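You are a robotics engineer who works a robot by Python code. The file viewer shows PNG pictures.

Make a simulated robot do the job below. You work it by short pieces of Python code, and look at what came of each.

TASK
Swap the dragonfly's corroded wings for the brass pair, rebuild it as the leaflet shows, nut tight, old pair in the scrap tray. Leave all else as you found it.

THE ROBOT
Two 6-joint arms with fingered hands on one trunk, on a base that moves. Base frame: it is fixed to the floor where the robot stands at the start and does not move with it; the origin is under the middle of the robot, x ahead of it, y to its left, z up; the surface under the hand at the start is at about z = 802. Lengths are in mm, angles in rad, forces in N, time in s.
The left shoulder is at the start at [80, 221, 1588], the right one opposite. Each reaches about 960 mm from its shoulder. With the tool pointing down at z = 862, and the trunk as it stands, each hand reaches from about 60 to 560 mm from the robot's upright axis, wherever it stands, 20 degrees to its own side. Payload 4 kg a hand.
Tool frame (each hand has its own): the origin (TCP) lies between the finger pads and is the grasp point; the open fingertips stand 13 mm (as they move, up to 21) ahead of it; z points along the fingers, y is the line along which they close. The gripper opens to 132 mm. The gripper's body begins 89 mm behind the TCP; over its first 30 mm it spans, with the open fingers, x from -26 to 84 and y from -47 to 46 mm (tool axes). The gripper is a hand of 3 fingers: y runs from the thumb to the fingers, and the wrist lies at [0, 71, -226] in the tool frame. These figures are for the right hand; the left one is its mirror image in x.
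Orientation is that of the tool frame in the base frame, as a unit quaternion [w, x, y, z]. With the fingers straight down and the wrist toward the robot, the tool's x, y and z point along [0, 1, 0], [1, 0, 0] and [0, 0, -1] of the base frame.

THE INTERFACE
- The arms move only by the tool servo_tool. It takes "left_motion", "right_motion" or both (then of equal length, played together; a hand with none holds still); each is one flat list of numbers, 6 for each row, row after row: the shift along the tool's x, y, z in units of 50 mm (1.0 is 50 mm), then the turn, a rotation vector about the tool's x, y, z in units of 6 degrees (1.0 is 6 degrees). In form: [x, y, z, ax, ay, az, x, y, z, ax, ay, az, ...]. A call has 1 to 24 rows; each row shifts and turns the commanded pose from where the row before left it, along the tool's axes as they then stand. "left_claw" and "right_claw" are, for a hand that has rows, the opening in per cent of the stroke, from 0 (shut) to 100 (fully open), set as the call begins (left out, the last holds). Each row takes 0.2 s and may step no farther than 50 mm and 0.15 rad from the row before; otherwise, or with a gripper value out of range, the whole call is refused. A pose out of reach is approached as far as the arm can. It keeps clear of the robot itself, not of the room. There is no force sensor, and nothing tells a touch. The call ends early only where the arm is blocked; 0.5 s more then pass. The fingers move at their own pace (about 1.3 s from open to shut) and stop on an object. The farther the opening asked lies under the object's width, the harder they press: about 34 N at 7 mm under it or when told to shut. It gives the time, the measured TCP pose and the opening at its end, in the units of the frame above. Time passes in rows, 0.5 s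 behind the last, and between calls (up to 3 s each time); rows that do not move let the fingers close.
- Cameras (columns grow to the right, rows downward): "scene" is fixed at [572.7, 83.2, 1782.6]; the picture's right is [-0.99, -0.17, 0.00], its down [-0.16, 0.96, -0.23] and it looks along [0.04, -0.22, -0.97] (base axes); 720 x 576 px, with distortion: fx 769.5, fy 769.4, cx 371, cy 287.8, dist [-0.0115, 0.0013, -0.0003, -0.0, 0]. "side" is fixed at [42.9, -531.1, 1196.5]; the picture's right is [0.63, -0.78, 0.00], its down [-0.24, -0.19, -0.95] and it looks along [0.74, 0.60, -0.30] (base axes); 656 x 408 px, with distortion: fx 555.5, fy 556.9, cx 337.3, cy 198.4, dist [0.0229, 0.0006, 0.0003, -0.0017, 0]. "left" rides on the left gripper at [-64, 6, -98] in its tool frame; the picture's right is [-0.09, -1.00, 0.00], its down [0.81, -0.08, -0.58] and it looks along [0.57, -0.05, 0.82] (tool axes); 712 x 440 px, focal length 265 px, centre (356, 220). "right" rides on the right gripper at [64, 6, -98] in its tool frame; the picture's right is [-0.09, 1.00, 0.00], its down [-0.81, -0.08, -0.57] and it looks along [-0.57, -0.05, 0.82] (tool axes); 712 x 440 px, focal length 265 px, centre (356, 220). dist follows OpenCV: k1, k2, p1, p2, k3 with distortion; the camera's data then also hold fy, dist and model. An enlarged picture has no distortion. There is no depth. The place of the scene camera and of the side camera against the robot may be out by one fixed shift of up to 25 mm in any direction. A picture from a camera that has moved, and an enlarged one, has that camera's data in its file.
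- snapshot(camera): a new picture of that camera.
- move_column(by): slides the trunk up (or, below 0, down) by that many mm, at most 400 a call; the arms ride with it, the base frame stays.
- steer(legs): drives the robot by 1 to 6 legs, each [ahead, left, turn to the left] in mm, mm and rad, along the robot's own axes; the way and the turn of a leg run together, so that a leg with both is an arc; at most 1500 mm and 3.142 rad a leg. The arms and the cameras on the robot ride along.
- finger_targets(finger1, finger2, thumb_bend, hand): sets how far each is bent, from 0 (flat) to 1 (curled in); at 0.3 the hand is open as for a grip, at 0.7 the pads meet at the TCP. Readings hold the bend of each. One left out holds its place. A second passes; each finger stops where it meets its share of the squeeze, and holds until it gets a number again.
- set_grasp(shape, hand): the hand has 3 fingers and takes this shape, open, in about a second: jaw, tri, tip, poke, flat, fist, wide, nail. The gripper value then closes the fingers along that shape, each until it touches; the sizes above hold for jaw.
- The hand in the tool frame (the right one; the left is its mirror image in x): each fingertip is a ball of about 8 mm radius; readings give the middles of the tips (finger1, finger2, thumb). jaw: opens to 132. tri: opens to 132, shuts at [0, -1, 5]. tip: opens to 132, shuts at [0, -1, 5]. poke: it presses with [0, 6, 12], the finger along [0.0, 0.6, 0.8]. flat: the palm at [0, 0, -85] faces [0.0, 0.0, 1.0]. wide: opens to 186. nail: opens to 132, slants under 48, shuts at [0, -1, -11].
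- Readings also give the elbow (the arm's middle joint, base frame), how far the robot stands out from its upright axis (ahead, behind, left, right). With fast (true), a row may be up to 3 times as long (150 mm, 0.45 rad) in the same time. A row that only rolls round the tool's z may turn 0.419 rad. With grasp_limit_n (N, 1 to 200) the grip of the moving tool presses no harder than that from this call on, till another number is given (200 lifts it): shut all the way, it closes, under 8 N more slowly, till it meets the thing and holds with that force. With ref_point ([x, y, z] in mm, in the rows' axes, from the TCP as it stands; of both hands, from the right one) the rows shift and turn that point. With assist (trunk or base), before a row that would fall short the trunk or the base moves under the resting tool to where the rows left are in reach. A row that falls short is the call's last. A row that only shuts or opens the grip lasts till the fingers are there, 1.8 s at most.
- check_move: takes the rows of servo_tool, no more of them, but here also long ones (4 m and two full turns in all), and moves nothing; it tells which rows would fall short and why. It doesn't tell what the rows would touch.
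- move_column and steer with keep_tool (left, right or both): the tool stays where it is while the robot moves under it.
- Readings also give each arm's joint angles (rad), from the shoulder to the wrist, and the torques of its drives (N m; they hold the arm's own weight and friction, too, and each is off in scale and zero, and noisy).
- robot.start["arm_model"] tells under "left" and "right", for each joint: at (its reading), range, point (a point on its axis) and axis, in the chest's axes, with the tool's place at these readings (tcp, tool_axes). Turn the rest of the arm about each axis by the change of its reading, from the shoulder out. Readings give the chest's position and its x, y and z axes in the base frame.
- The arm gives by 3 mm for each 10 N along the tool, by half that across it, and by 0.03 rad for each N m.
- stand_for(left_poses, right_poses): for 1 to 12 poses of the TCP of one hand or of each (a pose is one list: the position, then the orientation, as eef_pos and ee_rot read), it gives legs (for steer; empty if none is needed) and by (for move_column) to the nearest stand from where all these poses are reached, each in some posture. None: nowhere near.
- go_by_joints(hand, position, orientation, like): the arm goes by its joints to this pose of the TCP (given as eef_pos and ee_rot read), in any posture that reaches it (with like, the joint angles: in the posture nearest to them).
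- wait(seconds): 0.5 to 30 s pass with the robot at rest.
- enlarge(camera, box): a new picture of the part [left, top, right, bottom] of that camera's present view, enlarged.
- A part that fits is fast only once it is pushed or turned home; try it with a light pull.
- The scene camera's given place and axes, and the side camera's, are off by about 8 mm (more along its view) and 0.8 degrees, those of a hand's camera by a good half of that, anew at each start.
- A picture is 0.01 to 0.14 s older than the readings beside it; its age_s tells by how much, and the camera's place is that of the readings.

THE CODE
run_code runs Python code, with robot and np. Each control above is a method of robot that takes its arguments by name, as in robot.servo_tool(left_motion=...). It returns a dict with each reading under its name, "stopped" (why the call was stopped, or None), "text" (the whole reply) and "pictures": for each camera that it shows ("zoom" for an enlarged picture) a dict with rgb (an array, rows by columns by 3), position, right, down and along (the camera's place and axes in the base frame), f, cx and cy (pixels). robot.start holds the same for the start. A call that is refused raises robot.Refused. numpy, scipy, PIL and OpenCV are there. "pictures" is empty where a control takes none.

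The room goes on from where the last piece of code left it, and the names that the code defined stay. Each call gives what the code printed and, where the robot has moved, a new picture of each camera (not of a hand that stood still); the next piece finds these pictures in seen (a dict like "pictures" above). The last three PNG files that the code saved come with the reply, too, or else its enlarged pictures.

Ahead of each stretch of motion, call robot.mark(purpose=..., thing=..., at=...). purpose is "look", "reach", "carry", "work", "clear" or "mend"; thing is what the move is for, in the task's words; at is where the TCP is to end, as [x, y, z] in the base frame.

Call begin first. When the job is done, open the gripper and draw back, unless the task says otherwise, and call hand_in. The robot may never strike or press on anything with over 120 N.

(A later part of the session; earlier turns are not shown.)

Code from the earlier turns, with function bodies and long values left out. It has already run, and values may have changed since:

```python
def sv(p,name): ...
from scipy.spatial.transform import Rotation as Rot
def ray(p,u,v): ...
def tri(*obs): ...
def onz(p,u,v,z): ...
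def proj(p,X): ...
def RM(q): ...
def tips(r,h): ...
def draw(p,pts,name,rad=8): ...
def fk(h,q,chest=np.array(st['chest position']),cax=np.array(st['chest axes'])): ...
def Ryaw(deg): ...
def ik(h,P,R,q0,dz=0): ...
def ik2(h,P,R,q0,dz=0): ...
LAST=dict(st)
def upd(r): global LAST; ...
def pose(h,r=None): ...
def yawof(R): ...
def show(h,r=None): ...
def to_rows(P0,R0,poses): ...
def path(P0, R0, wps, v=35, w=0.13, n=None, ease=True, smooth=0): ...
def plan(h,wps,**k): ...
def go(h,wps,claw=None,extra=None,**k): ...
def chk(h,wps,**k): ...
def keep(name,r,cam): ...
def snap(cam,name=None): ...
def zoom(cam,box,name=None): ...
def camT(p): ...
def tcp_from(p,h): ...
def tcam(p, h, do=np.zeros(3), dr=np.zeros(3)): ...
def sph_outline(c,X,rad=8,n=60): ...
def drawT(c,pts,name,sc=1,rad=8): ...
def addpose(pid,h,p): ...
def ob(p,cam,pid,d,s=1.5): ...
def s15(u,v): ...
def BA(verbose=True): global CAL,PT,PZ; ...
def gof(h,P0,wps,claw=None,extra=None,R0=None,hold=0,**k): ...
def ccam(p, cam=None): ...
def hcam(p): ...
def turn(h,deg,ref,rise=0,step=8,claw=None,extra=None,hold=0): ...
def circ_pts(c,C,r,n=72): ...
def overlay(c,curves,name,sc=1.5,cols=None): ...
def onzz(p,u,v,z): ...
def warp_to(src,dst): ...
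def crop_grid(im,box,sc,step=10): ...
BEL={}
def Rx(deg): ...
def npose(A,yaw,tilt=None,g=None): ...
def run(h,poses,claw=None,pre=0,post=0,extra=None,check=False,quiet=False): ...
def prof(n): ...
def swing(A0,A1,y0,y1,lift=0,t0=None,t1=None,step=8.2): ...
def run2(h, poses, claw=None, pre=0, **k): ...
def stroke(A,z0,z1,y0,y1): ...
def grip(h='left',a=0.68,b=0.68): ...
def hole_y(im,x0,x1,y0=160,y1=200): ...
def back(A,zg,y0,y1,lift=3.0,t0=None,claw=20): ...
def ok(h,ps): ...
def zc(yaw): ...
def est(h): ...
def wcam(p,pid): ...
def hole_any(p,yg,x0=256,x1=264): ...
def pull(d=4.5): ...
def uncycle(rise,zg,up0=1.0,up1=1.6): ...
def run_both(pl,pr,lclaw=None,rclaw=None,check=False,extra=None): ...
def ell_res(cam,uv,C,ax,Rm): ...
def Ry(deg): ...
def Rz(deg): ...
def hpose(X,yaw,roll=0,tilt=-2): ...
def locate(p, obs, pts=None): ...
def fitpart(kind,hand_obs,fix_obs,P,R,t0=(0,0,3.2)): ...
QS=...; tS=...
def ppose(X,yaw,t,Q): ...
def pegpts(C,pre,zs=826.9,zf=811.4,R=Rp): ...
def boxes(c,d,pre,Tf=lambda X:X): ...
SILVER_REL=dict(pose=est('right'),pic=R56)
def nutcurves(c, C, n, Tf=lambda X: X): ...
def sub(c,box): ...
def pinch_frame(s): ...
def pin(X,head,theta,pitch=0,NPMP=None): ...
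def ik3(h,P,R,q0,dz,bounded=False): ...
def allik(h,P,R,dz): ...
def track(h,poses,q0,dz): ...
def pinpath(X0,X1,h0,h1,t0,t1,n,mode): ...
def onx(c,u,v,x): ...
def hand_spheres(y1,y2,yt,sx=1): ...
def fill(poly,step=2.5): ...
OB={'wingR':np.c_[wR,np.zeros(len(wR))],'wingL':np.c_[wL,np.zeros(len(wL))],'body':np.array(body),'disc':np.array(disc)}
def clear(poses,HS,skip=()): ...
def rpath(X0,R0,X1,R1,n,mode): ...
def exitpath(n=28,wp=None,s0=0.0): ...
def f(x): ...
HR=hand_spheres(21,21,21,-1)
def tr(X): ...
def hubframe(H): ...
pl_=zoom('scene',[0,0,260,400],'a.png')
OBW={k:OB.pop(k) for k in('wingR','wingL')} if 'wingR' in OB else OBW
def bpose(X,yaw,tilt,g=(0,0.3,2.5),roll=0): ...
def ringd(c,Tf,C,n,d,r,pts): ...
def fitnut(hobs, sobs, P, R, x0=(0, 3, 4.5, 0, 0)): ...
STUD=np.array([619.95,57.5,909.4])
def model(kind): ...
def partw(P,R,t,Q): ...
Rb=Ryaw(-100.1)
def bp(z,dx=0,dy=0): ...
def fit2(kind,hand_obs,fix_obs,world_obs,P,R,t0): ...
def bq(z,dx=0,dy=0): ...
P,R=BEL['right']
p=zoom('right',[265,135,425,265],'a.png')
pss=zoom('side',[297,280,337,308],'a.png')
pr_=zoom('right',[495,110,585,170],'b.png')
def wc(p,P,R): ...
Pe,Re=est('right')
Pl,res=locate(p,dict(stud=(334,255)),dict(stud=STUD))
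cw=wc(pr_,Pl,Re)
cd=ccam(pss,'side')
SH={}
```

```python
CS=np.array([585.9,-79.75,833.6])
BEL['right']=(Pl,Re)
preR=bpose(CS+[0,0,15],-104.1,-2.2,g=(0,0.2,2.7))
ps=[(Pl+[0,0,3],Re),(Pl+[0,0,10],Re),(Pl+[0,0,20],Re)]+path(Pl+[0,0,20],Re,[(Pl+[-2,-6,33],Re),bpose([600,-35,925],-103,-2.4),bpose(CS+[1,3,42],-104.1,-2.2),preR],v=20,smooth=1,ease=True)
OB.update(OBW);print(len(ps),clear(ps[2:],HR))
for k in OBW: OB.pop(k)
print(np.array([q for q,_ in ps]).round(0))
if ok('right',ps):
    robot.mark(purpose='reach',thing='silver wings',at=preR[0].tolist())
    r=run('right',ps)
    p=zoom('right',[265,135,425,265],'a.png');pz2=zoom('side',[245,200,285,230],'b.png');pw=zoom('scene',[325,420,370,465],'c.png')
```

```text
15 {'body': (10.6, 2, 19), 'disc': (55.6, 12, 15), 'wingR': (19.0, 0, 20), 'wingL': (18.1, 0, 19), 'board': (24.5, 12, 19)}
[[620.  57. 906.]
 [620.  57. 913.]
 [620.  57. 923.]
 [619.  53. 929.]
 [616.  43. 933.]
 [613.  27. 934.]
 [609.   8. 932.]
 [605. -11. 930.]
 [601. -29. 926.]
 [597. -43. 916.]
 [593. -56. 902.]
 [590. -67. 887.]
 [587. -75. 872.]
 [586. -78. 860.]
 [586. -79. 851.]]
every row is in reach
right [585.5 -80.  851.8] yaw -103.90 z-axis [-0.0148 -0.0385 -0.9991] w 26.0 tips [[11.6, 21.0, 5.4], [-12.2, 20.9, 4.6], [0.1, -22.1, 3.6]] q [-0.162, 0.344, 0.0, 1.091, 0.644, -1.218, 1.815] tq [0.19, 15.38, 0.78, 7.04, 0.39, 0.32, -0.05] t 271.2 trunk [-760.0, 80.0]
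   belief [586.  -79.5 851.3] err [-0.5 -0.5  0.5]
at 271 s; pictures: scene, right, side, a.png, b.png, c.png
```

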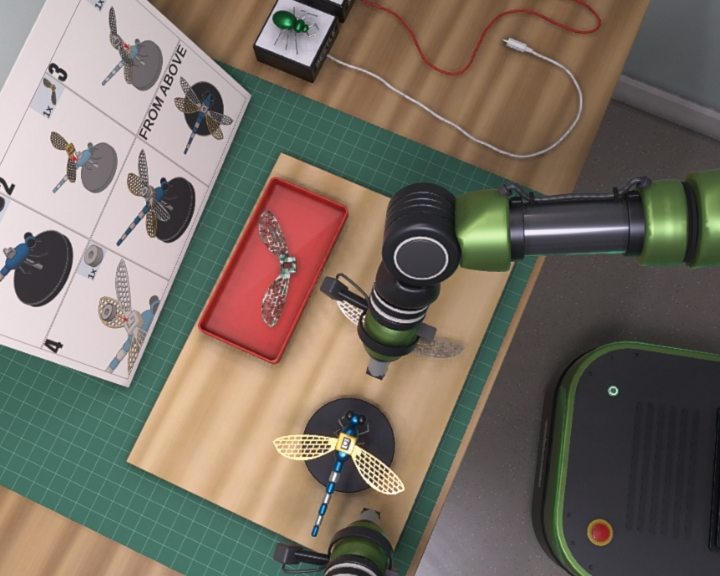

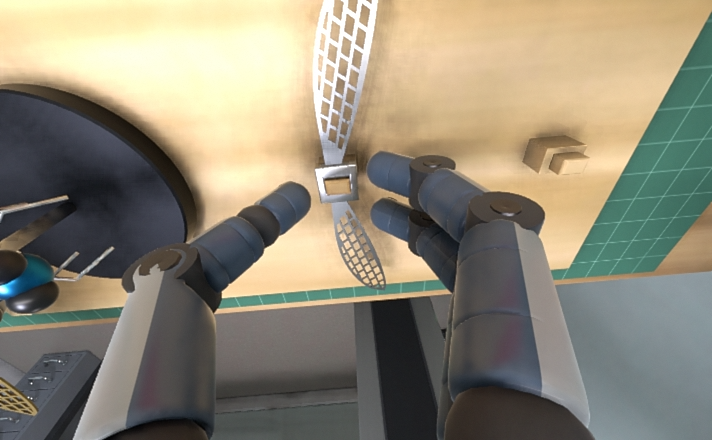

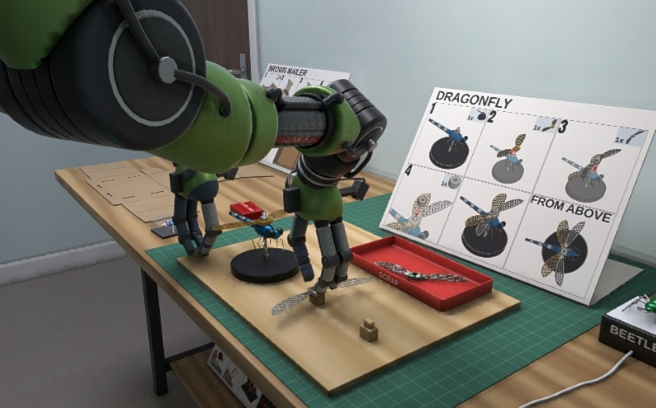

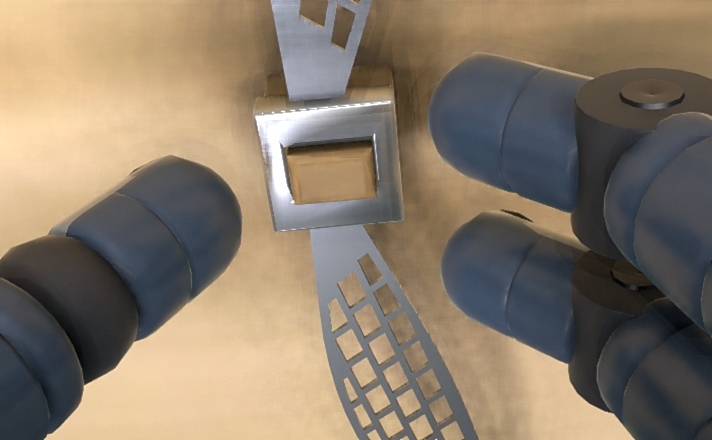

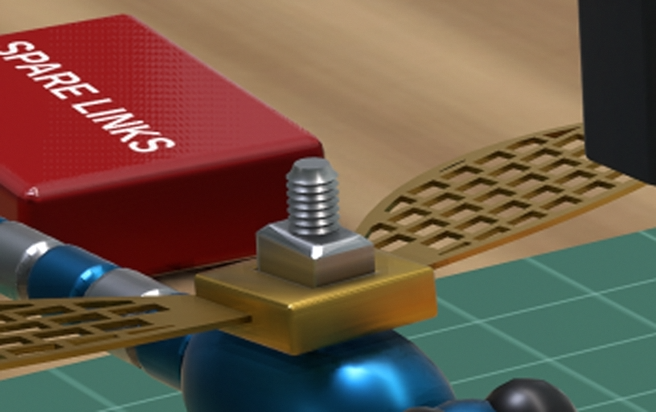

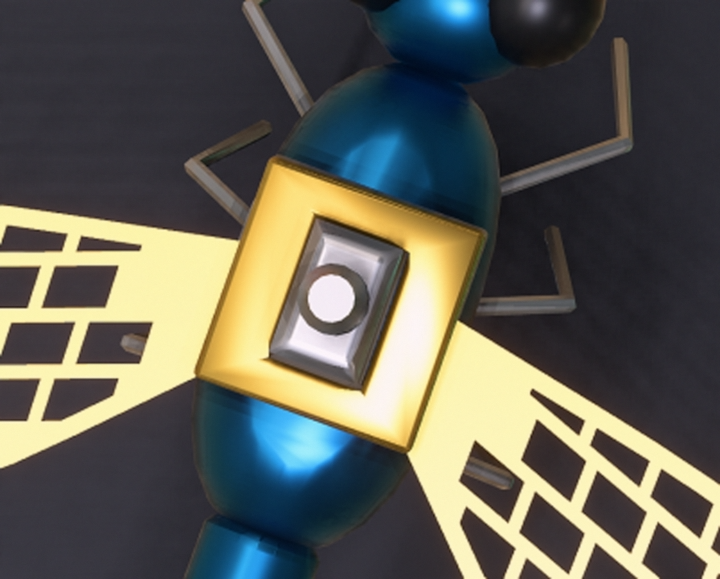

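```python
cs=ccam(pw,'scene');cd=ccam(pz2,'side')
for a,b in (((276,156),(435,266)),((487,233),(291,309)),((409,450),(196,276))): print(tri((cs,*a),(cd,*b)))
SH2={k:v+(CS-np.array([585.75,-79.95,833.65])) for k,v in SH.items()}
Pr,Rr=est('right');p['P']=Pr
Pr2,res=locate(p,dict(FL=(392,101),FR=(403,219),BR=(275,231),BL=(255,114)),SH2);print('right',Pr,Pr2,res,'hub in tool',Rr.T@(CS-Pr2))
BEL['right']=(Pr2,Rr)
gR=bpose(CS,-104.1,-2.2,g=(0,0.2,2.7))
robot.mark(purpose='reach',thing='silver wings',at=gR[0].tolist())
r=run('right',path(Pr2,Rr,[(gR[0]+[0,0,8],gR[1]),gR],n=5))
p=zoom('right',[265,135,425,265],'a.png');pL=zoom('left',[315,180,375,235],'b.png')
```

```text
(array([627.4,  46.1, 897.5]), [0.1, 0.1])
(array([608.1,  49.6, 896.9]), [0.0, 0.0])
(array([611.8,  68.9, 895.5]), [0.0, 0.0])
right [586.58579014 -79.98185321 851.381611  ] [586.03398041 -80.65546959 851.02548933] [-0.8 -0.2 -0.3  0.4  2.  -0.2 -0.5  0.1 -0.8 -1.  -0.5] hub in tool [-0.25918969 -1.55919117 17.37778029]
right [585.3 -77.  836.9] yaw -104.48 z-axis [-0.0088 -0.0372 -0.9993] w 26.0 tips [[11.6, 21.0, 5.4], [-12.2, 20.9, 4.6], [0.1, -22.1, 3.6]] q [-0.168, 0.349, 0.0, 1.04, 0.654, -1.169, 1.792] tq [-0.4, 14.93, 0.69, 7.03, 0.51, 0.34, -0.01] t 272.6 trunk [-760.0, 80.0]
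   belief [586.  -79.5 836.3] err [-0.7  2.5  0.6]
at 273 s; pictures: scene, right, side, a.png, b.png
```

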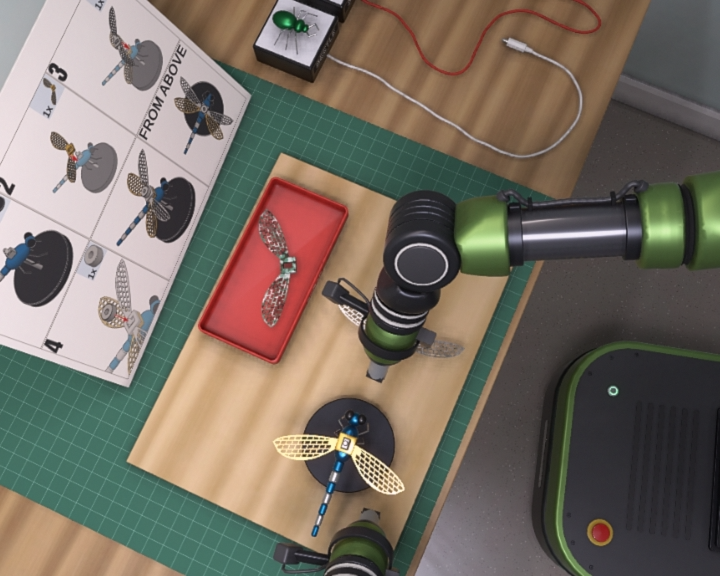

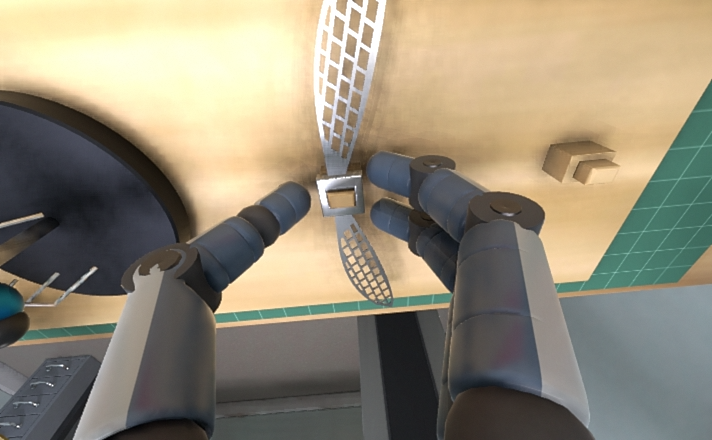

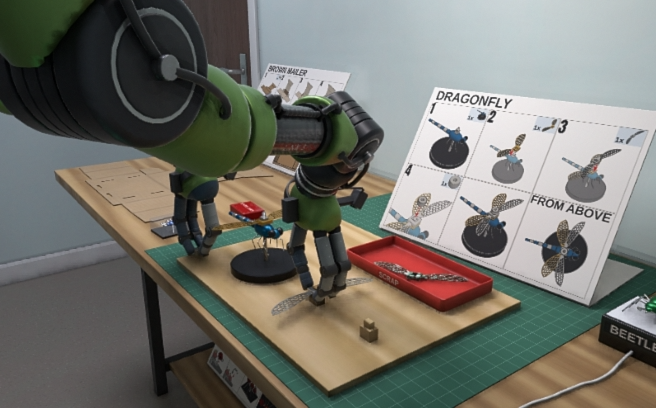

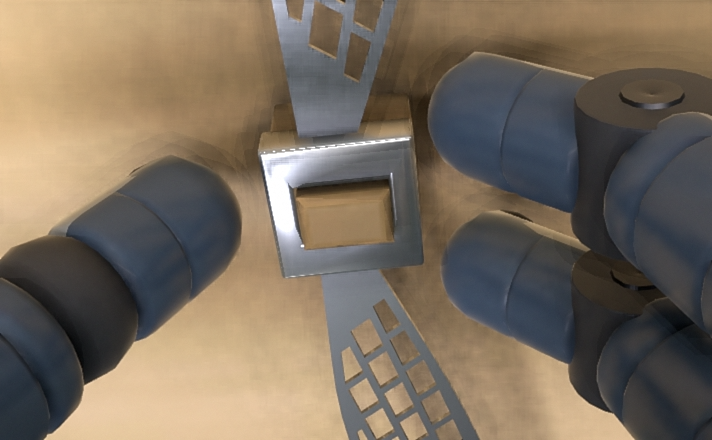

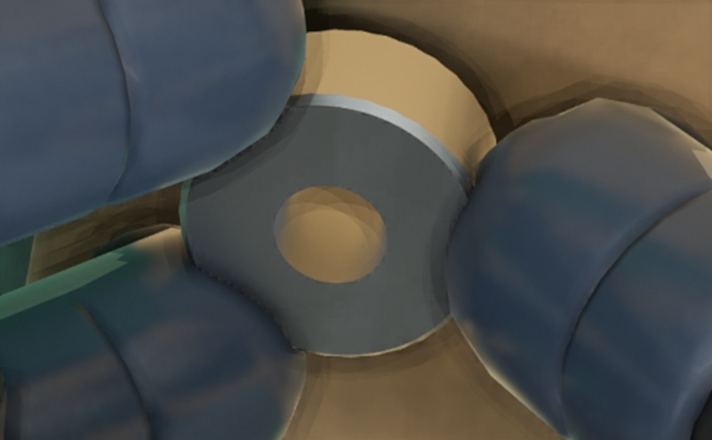

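```python
Pr,Rr=est('right');p['P']=Pr
Pr2,res=locate(p,dict(FL=(411,138),FR=(423,264),BR=(283,277),BL=(260,154)),SH2);t=Rr.T@(CS-Pr2);print('right',Pr,Pr2,res,'hub in tool',t)
pz=zoom('side',[297,280,347,312],'b.png');drawT(ccam(pz,'side'),[Pr2+Rr@np.array(t_) for t_ in LAST['right_fingertips']],'b.png',1.3,7.7)
```

```text
right [585.88659234 -77.06976447 837.19496204] [585.68756021 -78.54590049 836.96488303] [-0.7 -0.5 -0.4  0.4  2.1  0.7 -0.5 -0.7 -0.3 -2.1 -0.3] hub in tool [0.50394171 0.98343595 3.40533708]
at 273 s; pictures: b.png
```

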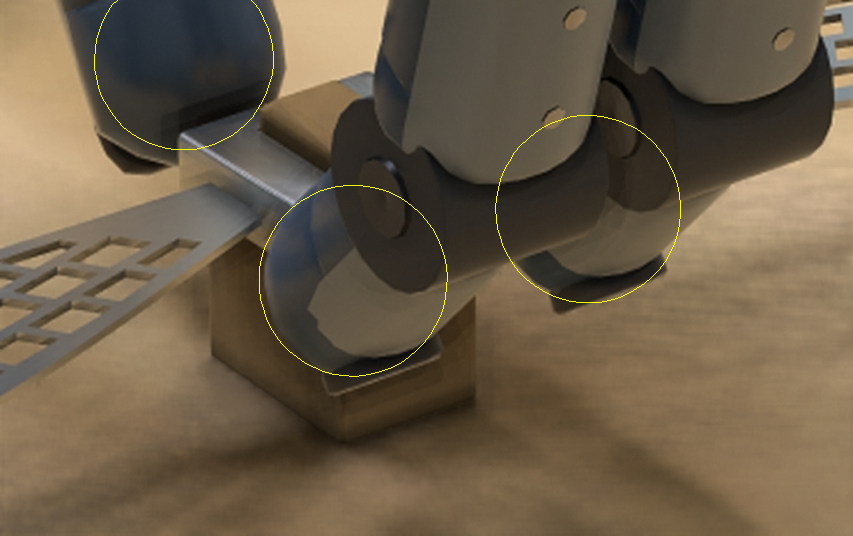

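```python
BEL['right']=(Pr2,Rr)
P=Pr2+Rr@np.array([0.3,0.5,0.9]);R=Rr
r=run('right',[(P,R)],quiet=True)
r=run('right',[(P,R)],claw=0,extra=dict(grasp_limit_n=12))
p=zoom('right',[265,135,425,265],'a.png')
robot.mark(purpose='carry',thing='silver wings',at=[620,58,905])
r=run('right',[(P+[0,0,1.5],R),(P+[0,0,3.2],R),(P+[0,0,5],R)])
p=zoom('right',[265,135,425,265],'b.png')
```

```text
right [586.3 -78.9 837.2] yaw -104.48 z-axis [-0.0088 -0.0372 -0.9993] w 18.6 tips [[11.1, 17.0, 5.4], [-12.1, 17.0, 5.2], [0.0, -15.2, 3.1]] q [-0.166, 0.351, 0.0, 1.035, 0.656, -1.166, 1.789] tq [0.13, 14.8, 0.48, 7.4, 0.29, 0.16, -0.03] t 274.4 trunk [-760.0, 80.0]
   belief [585.8 -79.1 836.1] err [0.5 0.2 1.1]
right [585.4 -78.5 841.3] yaw -104.48 z-axis [-0.0068 -0.0374 -0.9993] w 18.6 tips [[11.1, 17.0, 5.4], [-12.1, 17.0, 5.2], [0.0, -15.2, 3.1]] q [-0.166, 0.344, 0.0, 1.059, 0.651, -1.178, 1.799] tq [-0.98, 14.29, 0.87, 6.78, 0.35, -0.17, 0.1] t 275.4 trunk [-760.0, 80.0]
   belief [585.8 -79.1 841.1] err [-0.4  0.6  0.2]
at 275 s; pictures: scene, right, side, a.png, b.png
```

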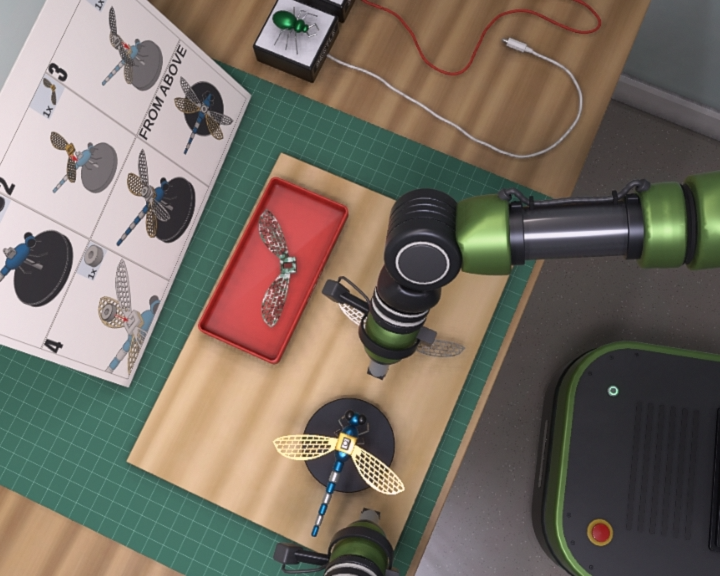

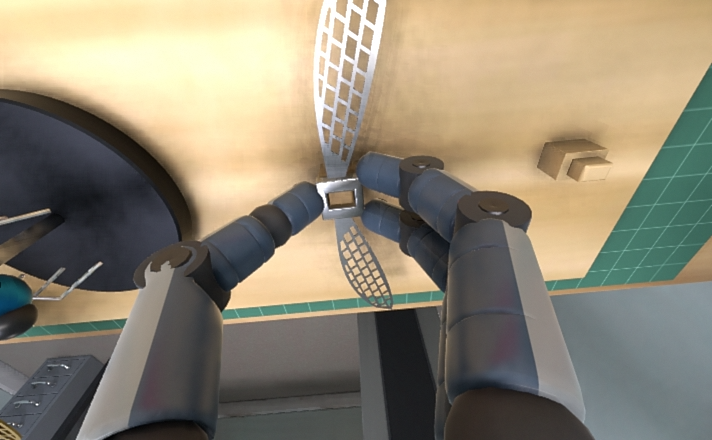

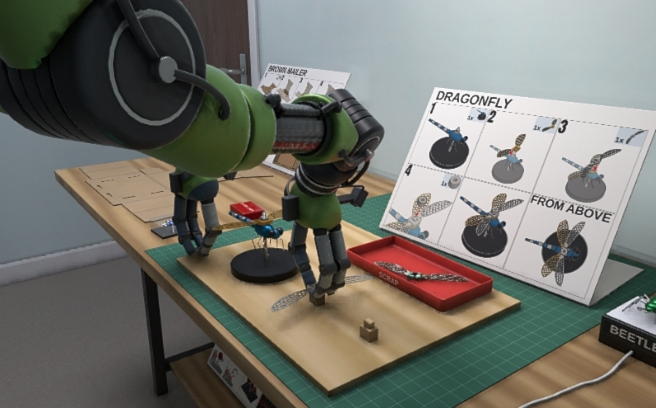

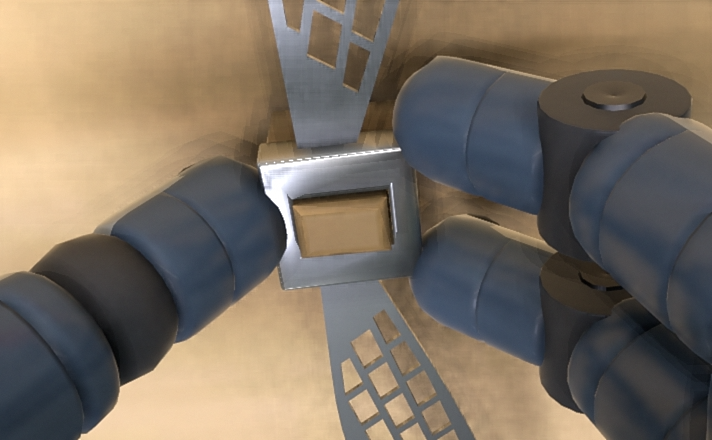

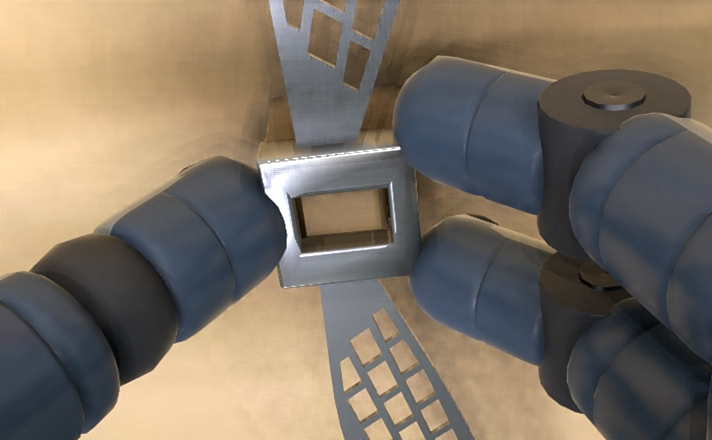

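```python
P,R=BEL['right']
tg=bpose([STUD[0],STUD[1],919.0],-100.1,-2.5,g=(-0.3,0.3,2.8))
ps=[(P+[0,0,4],R),(P+[0,0,12],R)]+path(P+[0,0,12],R,[bpose([589,-70,885],-104,-2.2),bpose([602,-22,926],-102,-2.3),bpose([616,38,930],-100.3,-2.5),(tg[0]+[0,-2,6],tg[1]),tg],v=19,smooth=1)
OB.update(OBW);print(len(ps),clear(ps,hand_spheres(16,16,15,-1)),track('right',ps,LAST['right_joint angles'],-80)[1])
for k in OBW: OB.pop(k)
if ok('right',ps):
    r=run('right',ps)
    p=zoom('right',[265,135,425,265],'a.png');pz=zoom('side',[210,175,330,240],'b.png');ps_=zoom('scene',[260,395,420,510],'c.png');ph=zoom('right',[320,240,420,320]);pz2=zoom('side',[245,200,285,230])
```

```text
14 {'body': (6.8, 11, 19), 'disc': (57.2, 0, 15), 'wingR': (16.6, 13, 20), 'wingL': (15.2, 13, 19), 'board': (18.5, 0, 20)} {'cost': np.float64(0.0), 'margin': np.float64(0.69), 'sing': np.float64(1.18), 'elb': np.float64(0.93), 'step': np.float64(0.06)}
every row is in reach
right [619.3  57.1 922.2] yaw -100.10 z-axis [-0.0077 -0.0415 -0.9991] w 18.8 tips [[11.7, 15.6, 4.4], [-12.1, 17.0, 5.2], [0.0, -15.2, 3.1]] q [-0.394, 0.552, 0.0, 0.976, 0.583, -1.196, 2.014] tq [-0.5, 17.82, 0.78, 7.82, 0.42, 0.38, -0.04] t 278.8 trunk [-760.0, 80.0]
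   belief [620.3  57.9 921.8] err [-1.  -0.8  0.4]
at 279 s; pictures: scene, right, side, a.png, b.png, c.png
```

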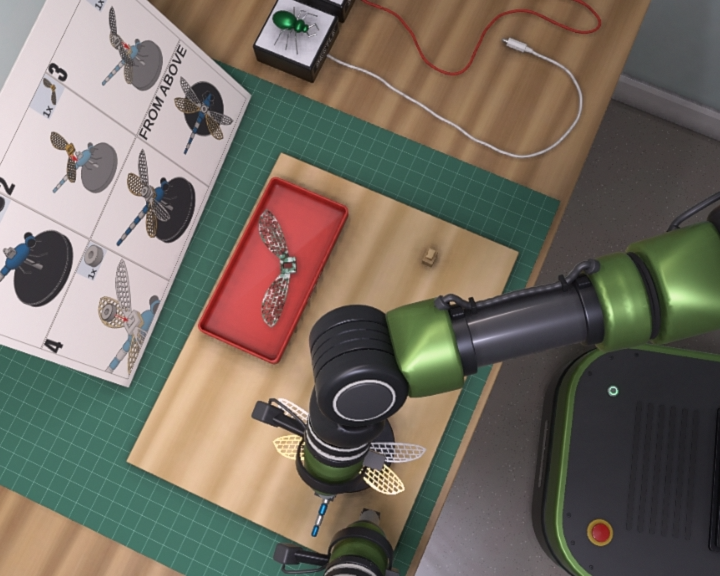

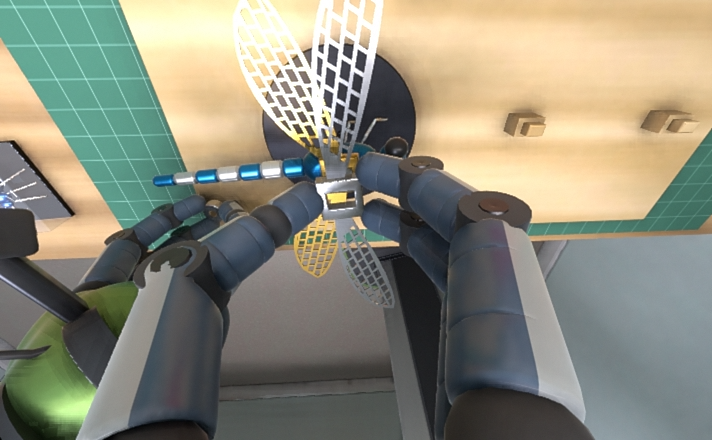

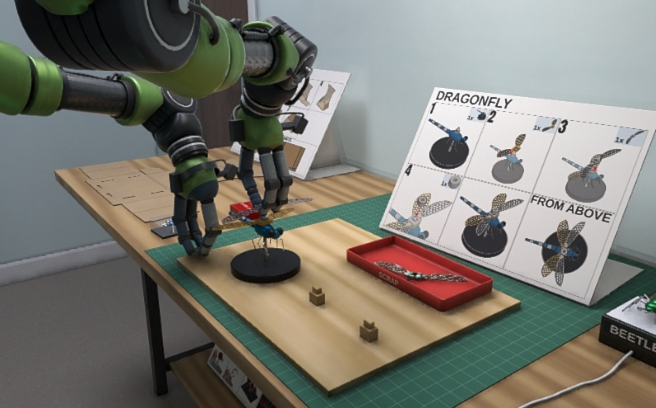

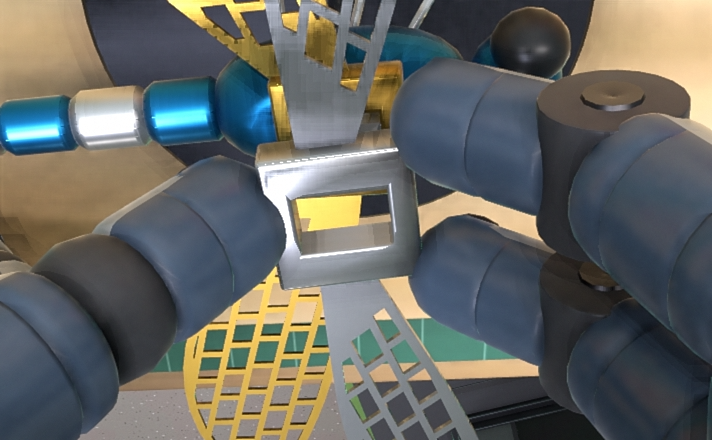

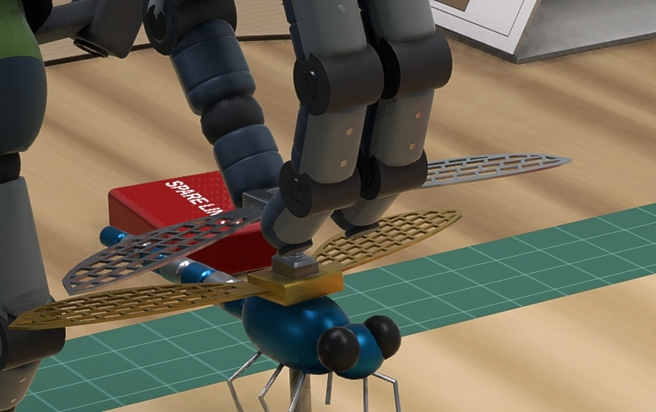

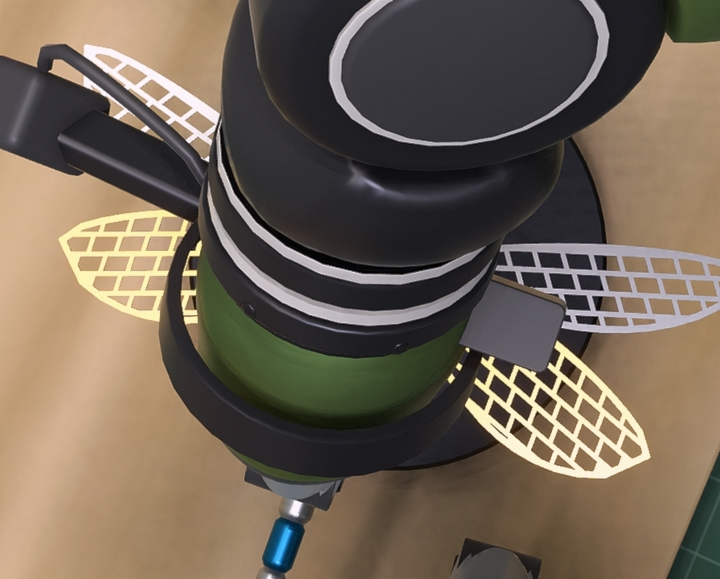

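```python
ps_=zoom('scene',[265,385,435,490],'a.png');sv(ph,'b.png');sv(pz2,'c.png')
```

```text
at 279 s; pictures: a.png, b.png, c.png
```

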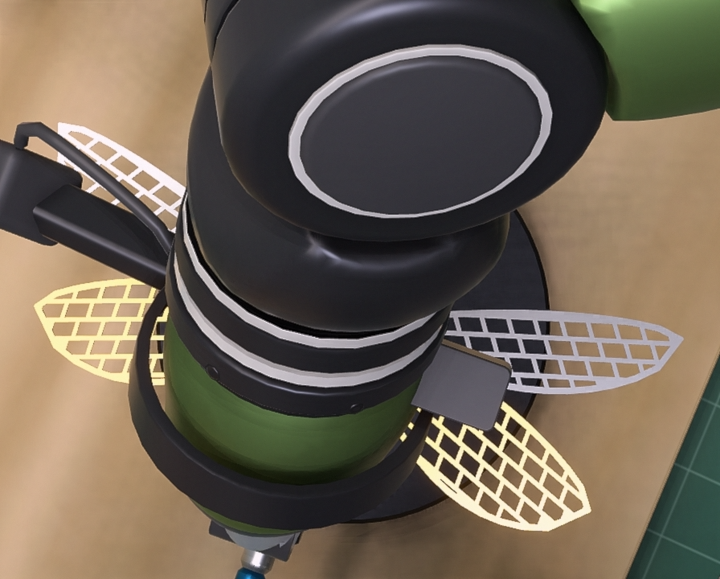

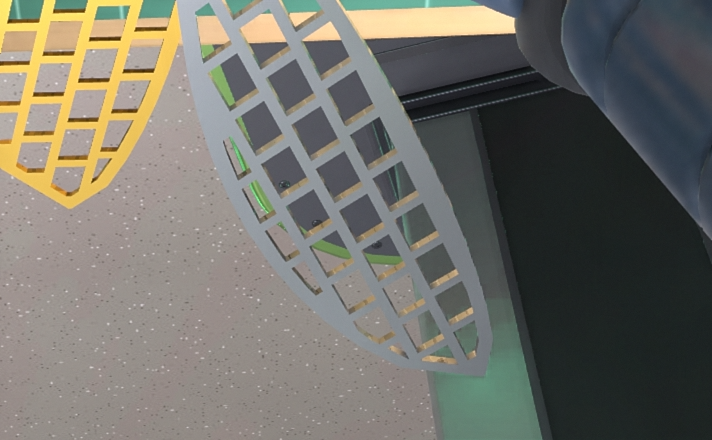

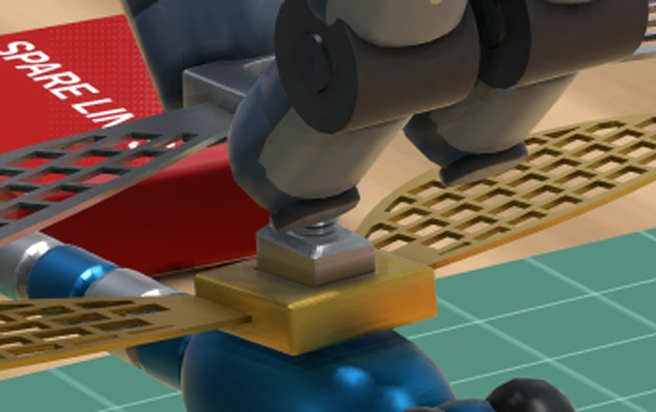

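```python
Pe,Re=est('right')
eye=STUD+Rb@[7.5,31.4,25.4]
tS2,QS2,Pf=fit2('s',[(p,dict(BL=(257,166),BR=(282,289),FR=(417,275)),1.5),(ph,dict(tR=(485,376)),2)],[(ccam(ps_,'scene'),dict(tL=(59,123),tR=(683,339)),1.5),(ccam(pz,'side'),dict(tR=(68,291),tL=(571,159)),1.5),(ccam(pz2,'side'),dict(BR=(184,71)),2)],[(p,eye,(531,43),2.5)],Pe,Re,np.array([-0.6,0.3,3.0]))
C,W=partw(Pf,Re,tS2,QS2);print('offset in body axes',(Rb.T@(C-STUD)).round(2))
BEL['right']=(Pf,Re)
def sp(z,dx=0,dy=0): return ppose([STUD[0]+dx,STUD[1]+dy,z],-100.15,tS2,QS2)
print(sp(909)[0],sp(909)[1][:,2],yawof(sp(909)[1]))
```

```text
part in tool [-0.29  0.64  1.81] [ 2.09  0.02 -0.69] dP [0.33 0.03 0.23] res [-0.7 -0.2  0.3  0.5  2.9 -0.2 -1.7 -0.1  0.4  1.2  0.1 -0.2  1.  -0.7
  0.  -0.2 -0.2  0.6 -0.4 -0.1]
hub top [619.31  57.61 920.22] yaw -99.40 pitch(front up) 0.32 roll(+x up) -0.02
offset in body axes [ -0.65   0.   -10.82]
[620.36833055  58.13634653 910.78478404] [-0.00696452 -0.03587001 -0.9993322 ] -100.8439809285732
at 279 s; pictures: none, as the robot has not moved
```

```python
r=run('right',[sp(z) for z in (919,916.5,913.5,910.8,908.8)])
p=zoom('right',[295,150,385,225],'a.png');pz2=zoom('side',[245,200,285,230],'b.png');ps_=zoom('scene',[265,385,435,490],'c.png');ph=zoom('right',[320,240,420,320])
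```

```text
right [620.3  58.3 910.2] yaw -100.56 z-axis [-0.0033 -0.0358 -0.9994] w 18.8 tips [[11.7, 15.6, 4.4], [-12.1, 17.0, 5.2], [0.0, -15.2, 3.1]] q [-0.393, 0.555, 0.0, 0.932, 0.597, -1.155, 1.99] tq [-0.58, 18.39, 0.61, 7.64, 0.32, 0.28, 0.04] t 280.5 trunk [-760.0, 80.0]
   belief [620.4  58.1 910.6] err [-0.1  0.2 -0.4]
at 280 s; pictures: scene, right, side, a.png, b.png, c.png
```

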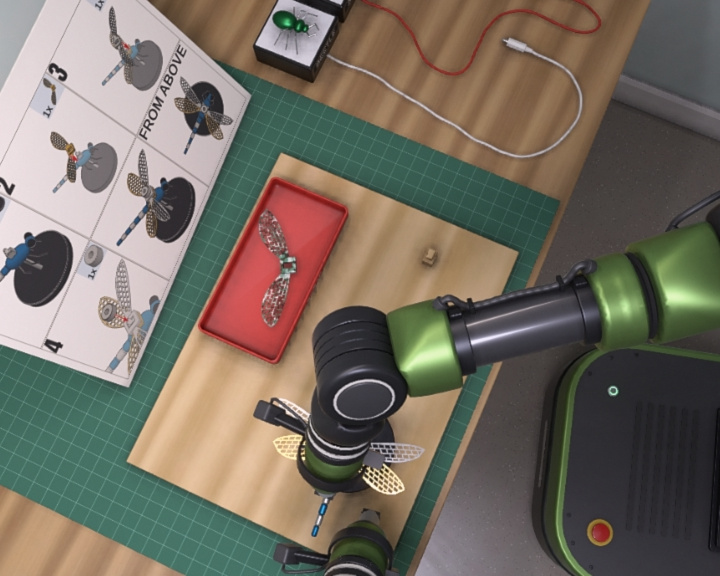

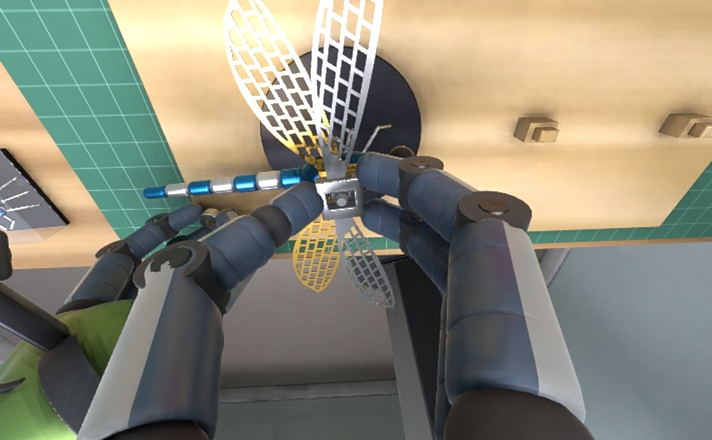

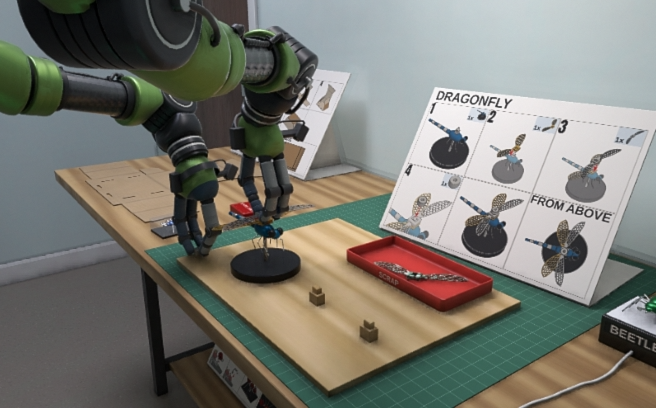

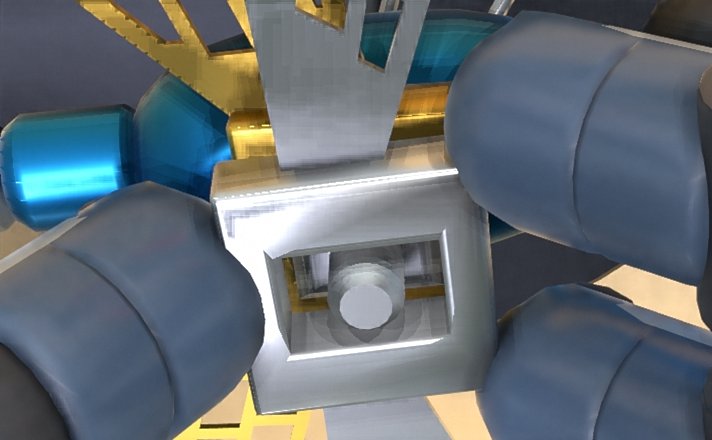

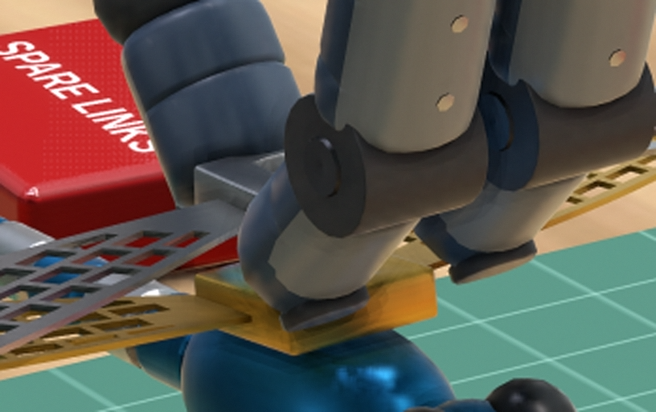

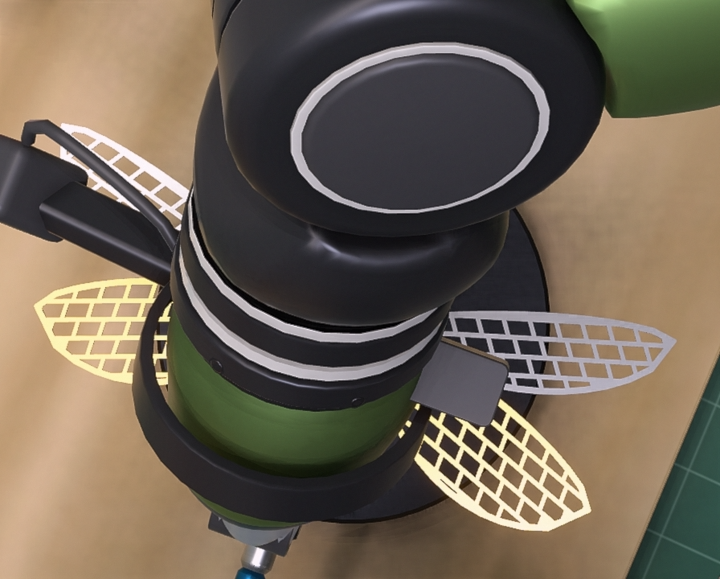

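```python
Pe,Re=est('right')
t2,Q2,Pf=fit2('s',[(p,dict(BL=(213,201),BR=(257,414)),2.5),(ph,dict(tR=(485,376)),3)],[(ccam(ps_,'scene'),dict(tL=(62,124),tR=(676,341)),1.5),(ccam(pz2,'side'),dict(BR=(196,167)),2)],[(p,STUD,(366,306),2.5)],Pe,Re,tS2)
C,W=partw(Pf,Re,t2,Q2);print('offset in body axes',(Rb.T@(C-STUD)).round(2))
c=hcam(p);cv_=[]
for hx,hy,d in ((4.3,6.3,0.5),(4.3,6.3,5.7),(9.75,9.75,0)): cv_.append([proj(c,t2+Q2@np.array([a*hx,b*hy,d])) for a,b in((1,1),(1,-1),(-1,-1),(-1,1),(1,1))])
cv_.append([proj(c,Re.T@(STUD+Rb@[a*4,b*6,9.3]-Pf)) for a,b in((1,1),(1,-1),(-1,-1),(-1,1),(1,1))])
overlay(c,cv_,'a.png',cols=[(255,0,0),(255,0,255),(0,255,0),(0,255,255)])
```

```text
part in tool [-0.12  0.78  1.12] [ 0.09  0.87 -0.68] dP [ 0.34 -0.68 -0.08] res [-0.1 -0.4  0.8 -0.  -0.4  0.  -0.3  0.3  0.1  0.  -0.5 -0.1 -0.2  0.2]
hub top [620.31  57.59 909.05] yaw -99.88 pitch(front up) 1.97 roll(+x up) 1.03
offset in body axes [ 0.34 -0.15  0.35]
at 280 s; pictures: a.png
```

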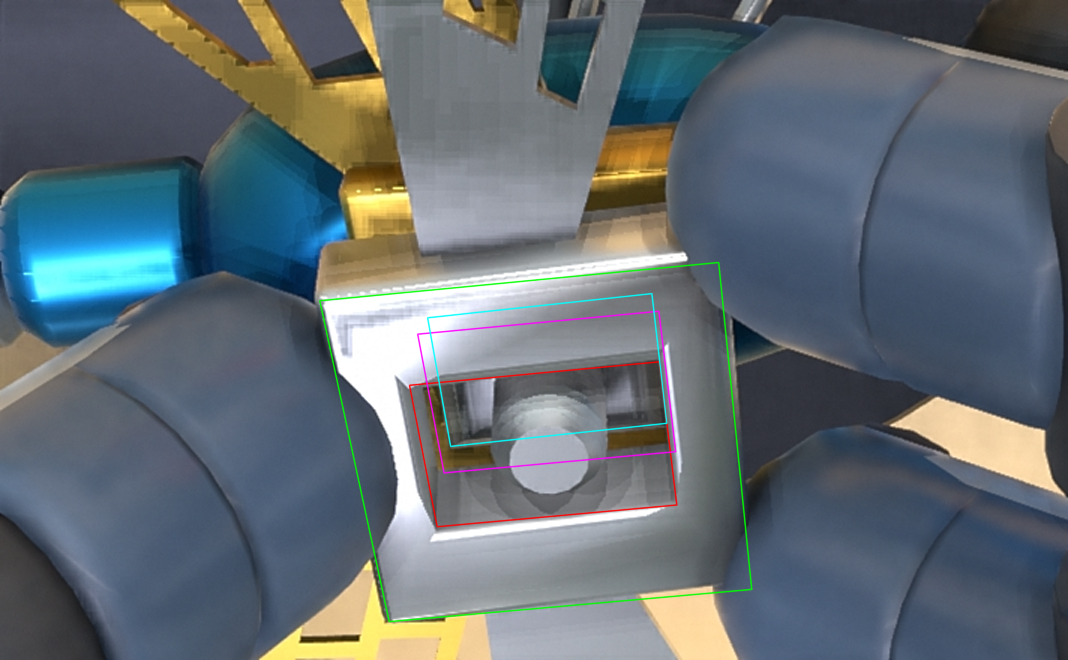

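```python
BEL['right']=(Pf,Re);Rk=Re;tk=t2.copy()
def sq(z,dx=0,dy=0): return np.array([STUD[0]+dx,STUD[1]+dy,z])-Rk@tk,Rk
r=run('right',[sq(z) for z in (908.4,907.3,906.1,904.9,903.7,902.6)])
p=zoom('right',[295,150,385,225],'a.png');pz2=zoom('side',[245,200,285,230],'b.png');pz=zoom('side',[210,190,330,285],'c.png')
```

```text
right [620.7  57.  906.1] yaw -100.56 z-axis [-0.0033 -0.0358 -0.9994] w 18.9 tips [[11.7, 15.6, 4.4], [-13.0, 15.8, 5.0], [0.0, -17.0, 2.7]] q [-0.391, 0.557, 0.0, 0.915, 0.602, -1.141, 1.979] tq [-0.44, 16.94, 0.64, 6.67, 0.38, 0.12, 0.05] t 282.0 trunk [-760.0, 80.0]
   belief [620.2  58.3 903.7] err [ 0.5 -1.3  2.4]
at 282 s; pictures: scene, right, side, a.png, b.png, c.png
```

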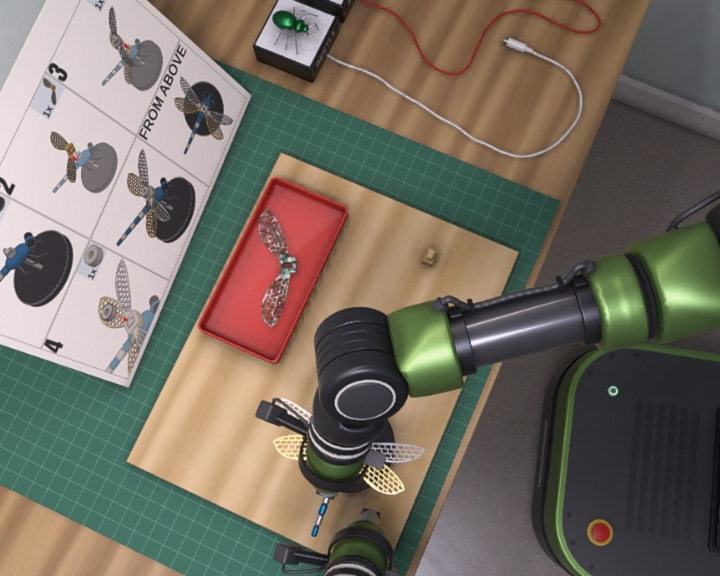

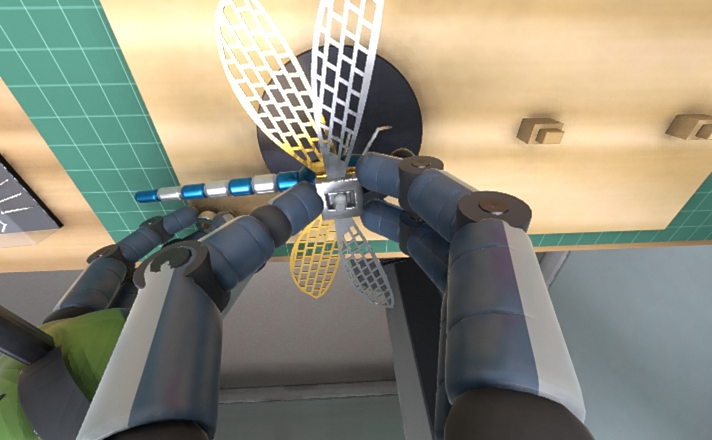

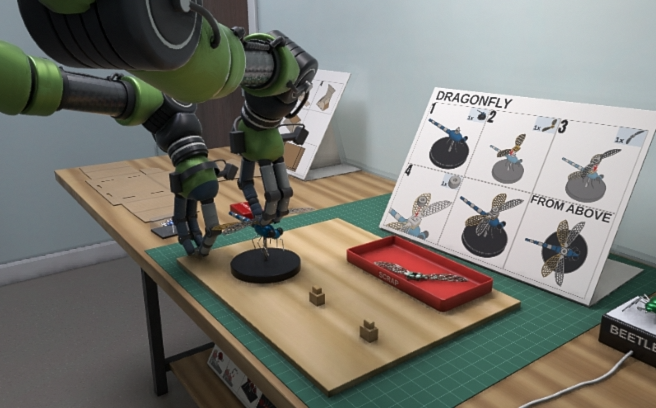

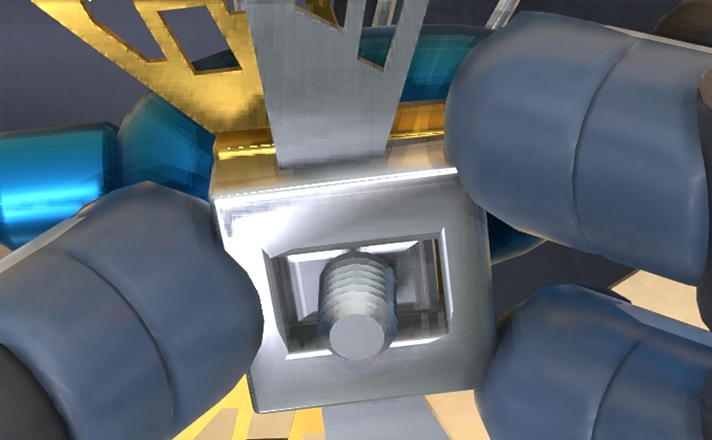

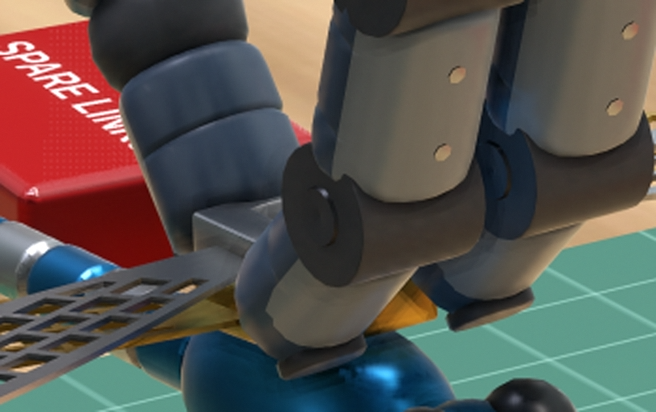

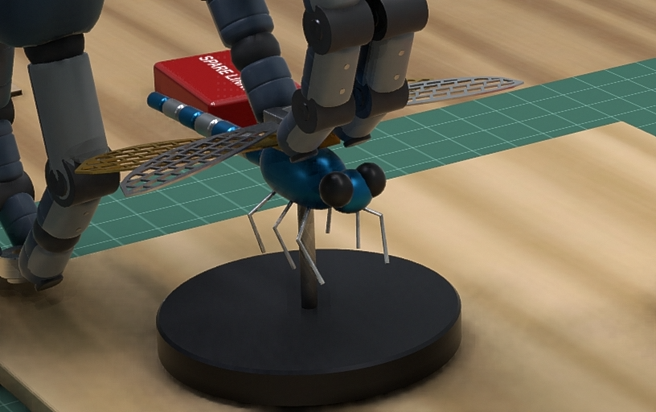

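```python
P,R=BEL['right']
robot.mark(purpose='clear',thing='silver wings',at=[570,-110,935])
r=run('right',[(P+[0,0,0.8],R)],claw=20.5)
p=zoom('right',[265,135,425,265],'a.png');pz2=zoom('side',[245,200,285,230],'b.png');pz=zoom('side',[210,190,330,285],'c.png')
```

```text
right [621.2  57.  906.6] yaw -100.56 z-axis [-0.0033 -0.0358 -0.9994] w 27.6 tips [[12.2, 21.4, 4.8], [-12.3, 21.2, 5.7], [-0.3, -22.7, 3.7]] q [-0.391, 0.559, 0.0, 0.911, 0.602, -1.141, 1.979] tq [-0.35, 18.14, 0.64, 7.21, 0.35, 0.27, -0.06] t 283.5 trunk [-760.0, 80.0]
   belief [620.2  58.3 904.5] err [ 1.  -1.3  2.1]
at 283 s; pictures: scene, right, side, a.png, b.png, c.png
```

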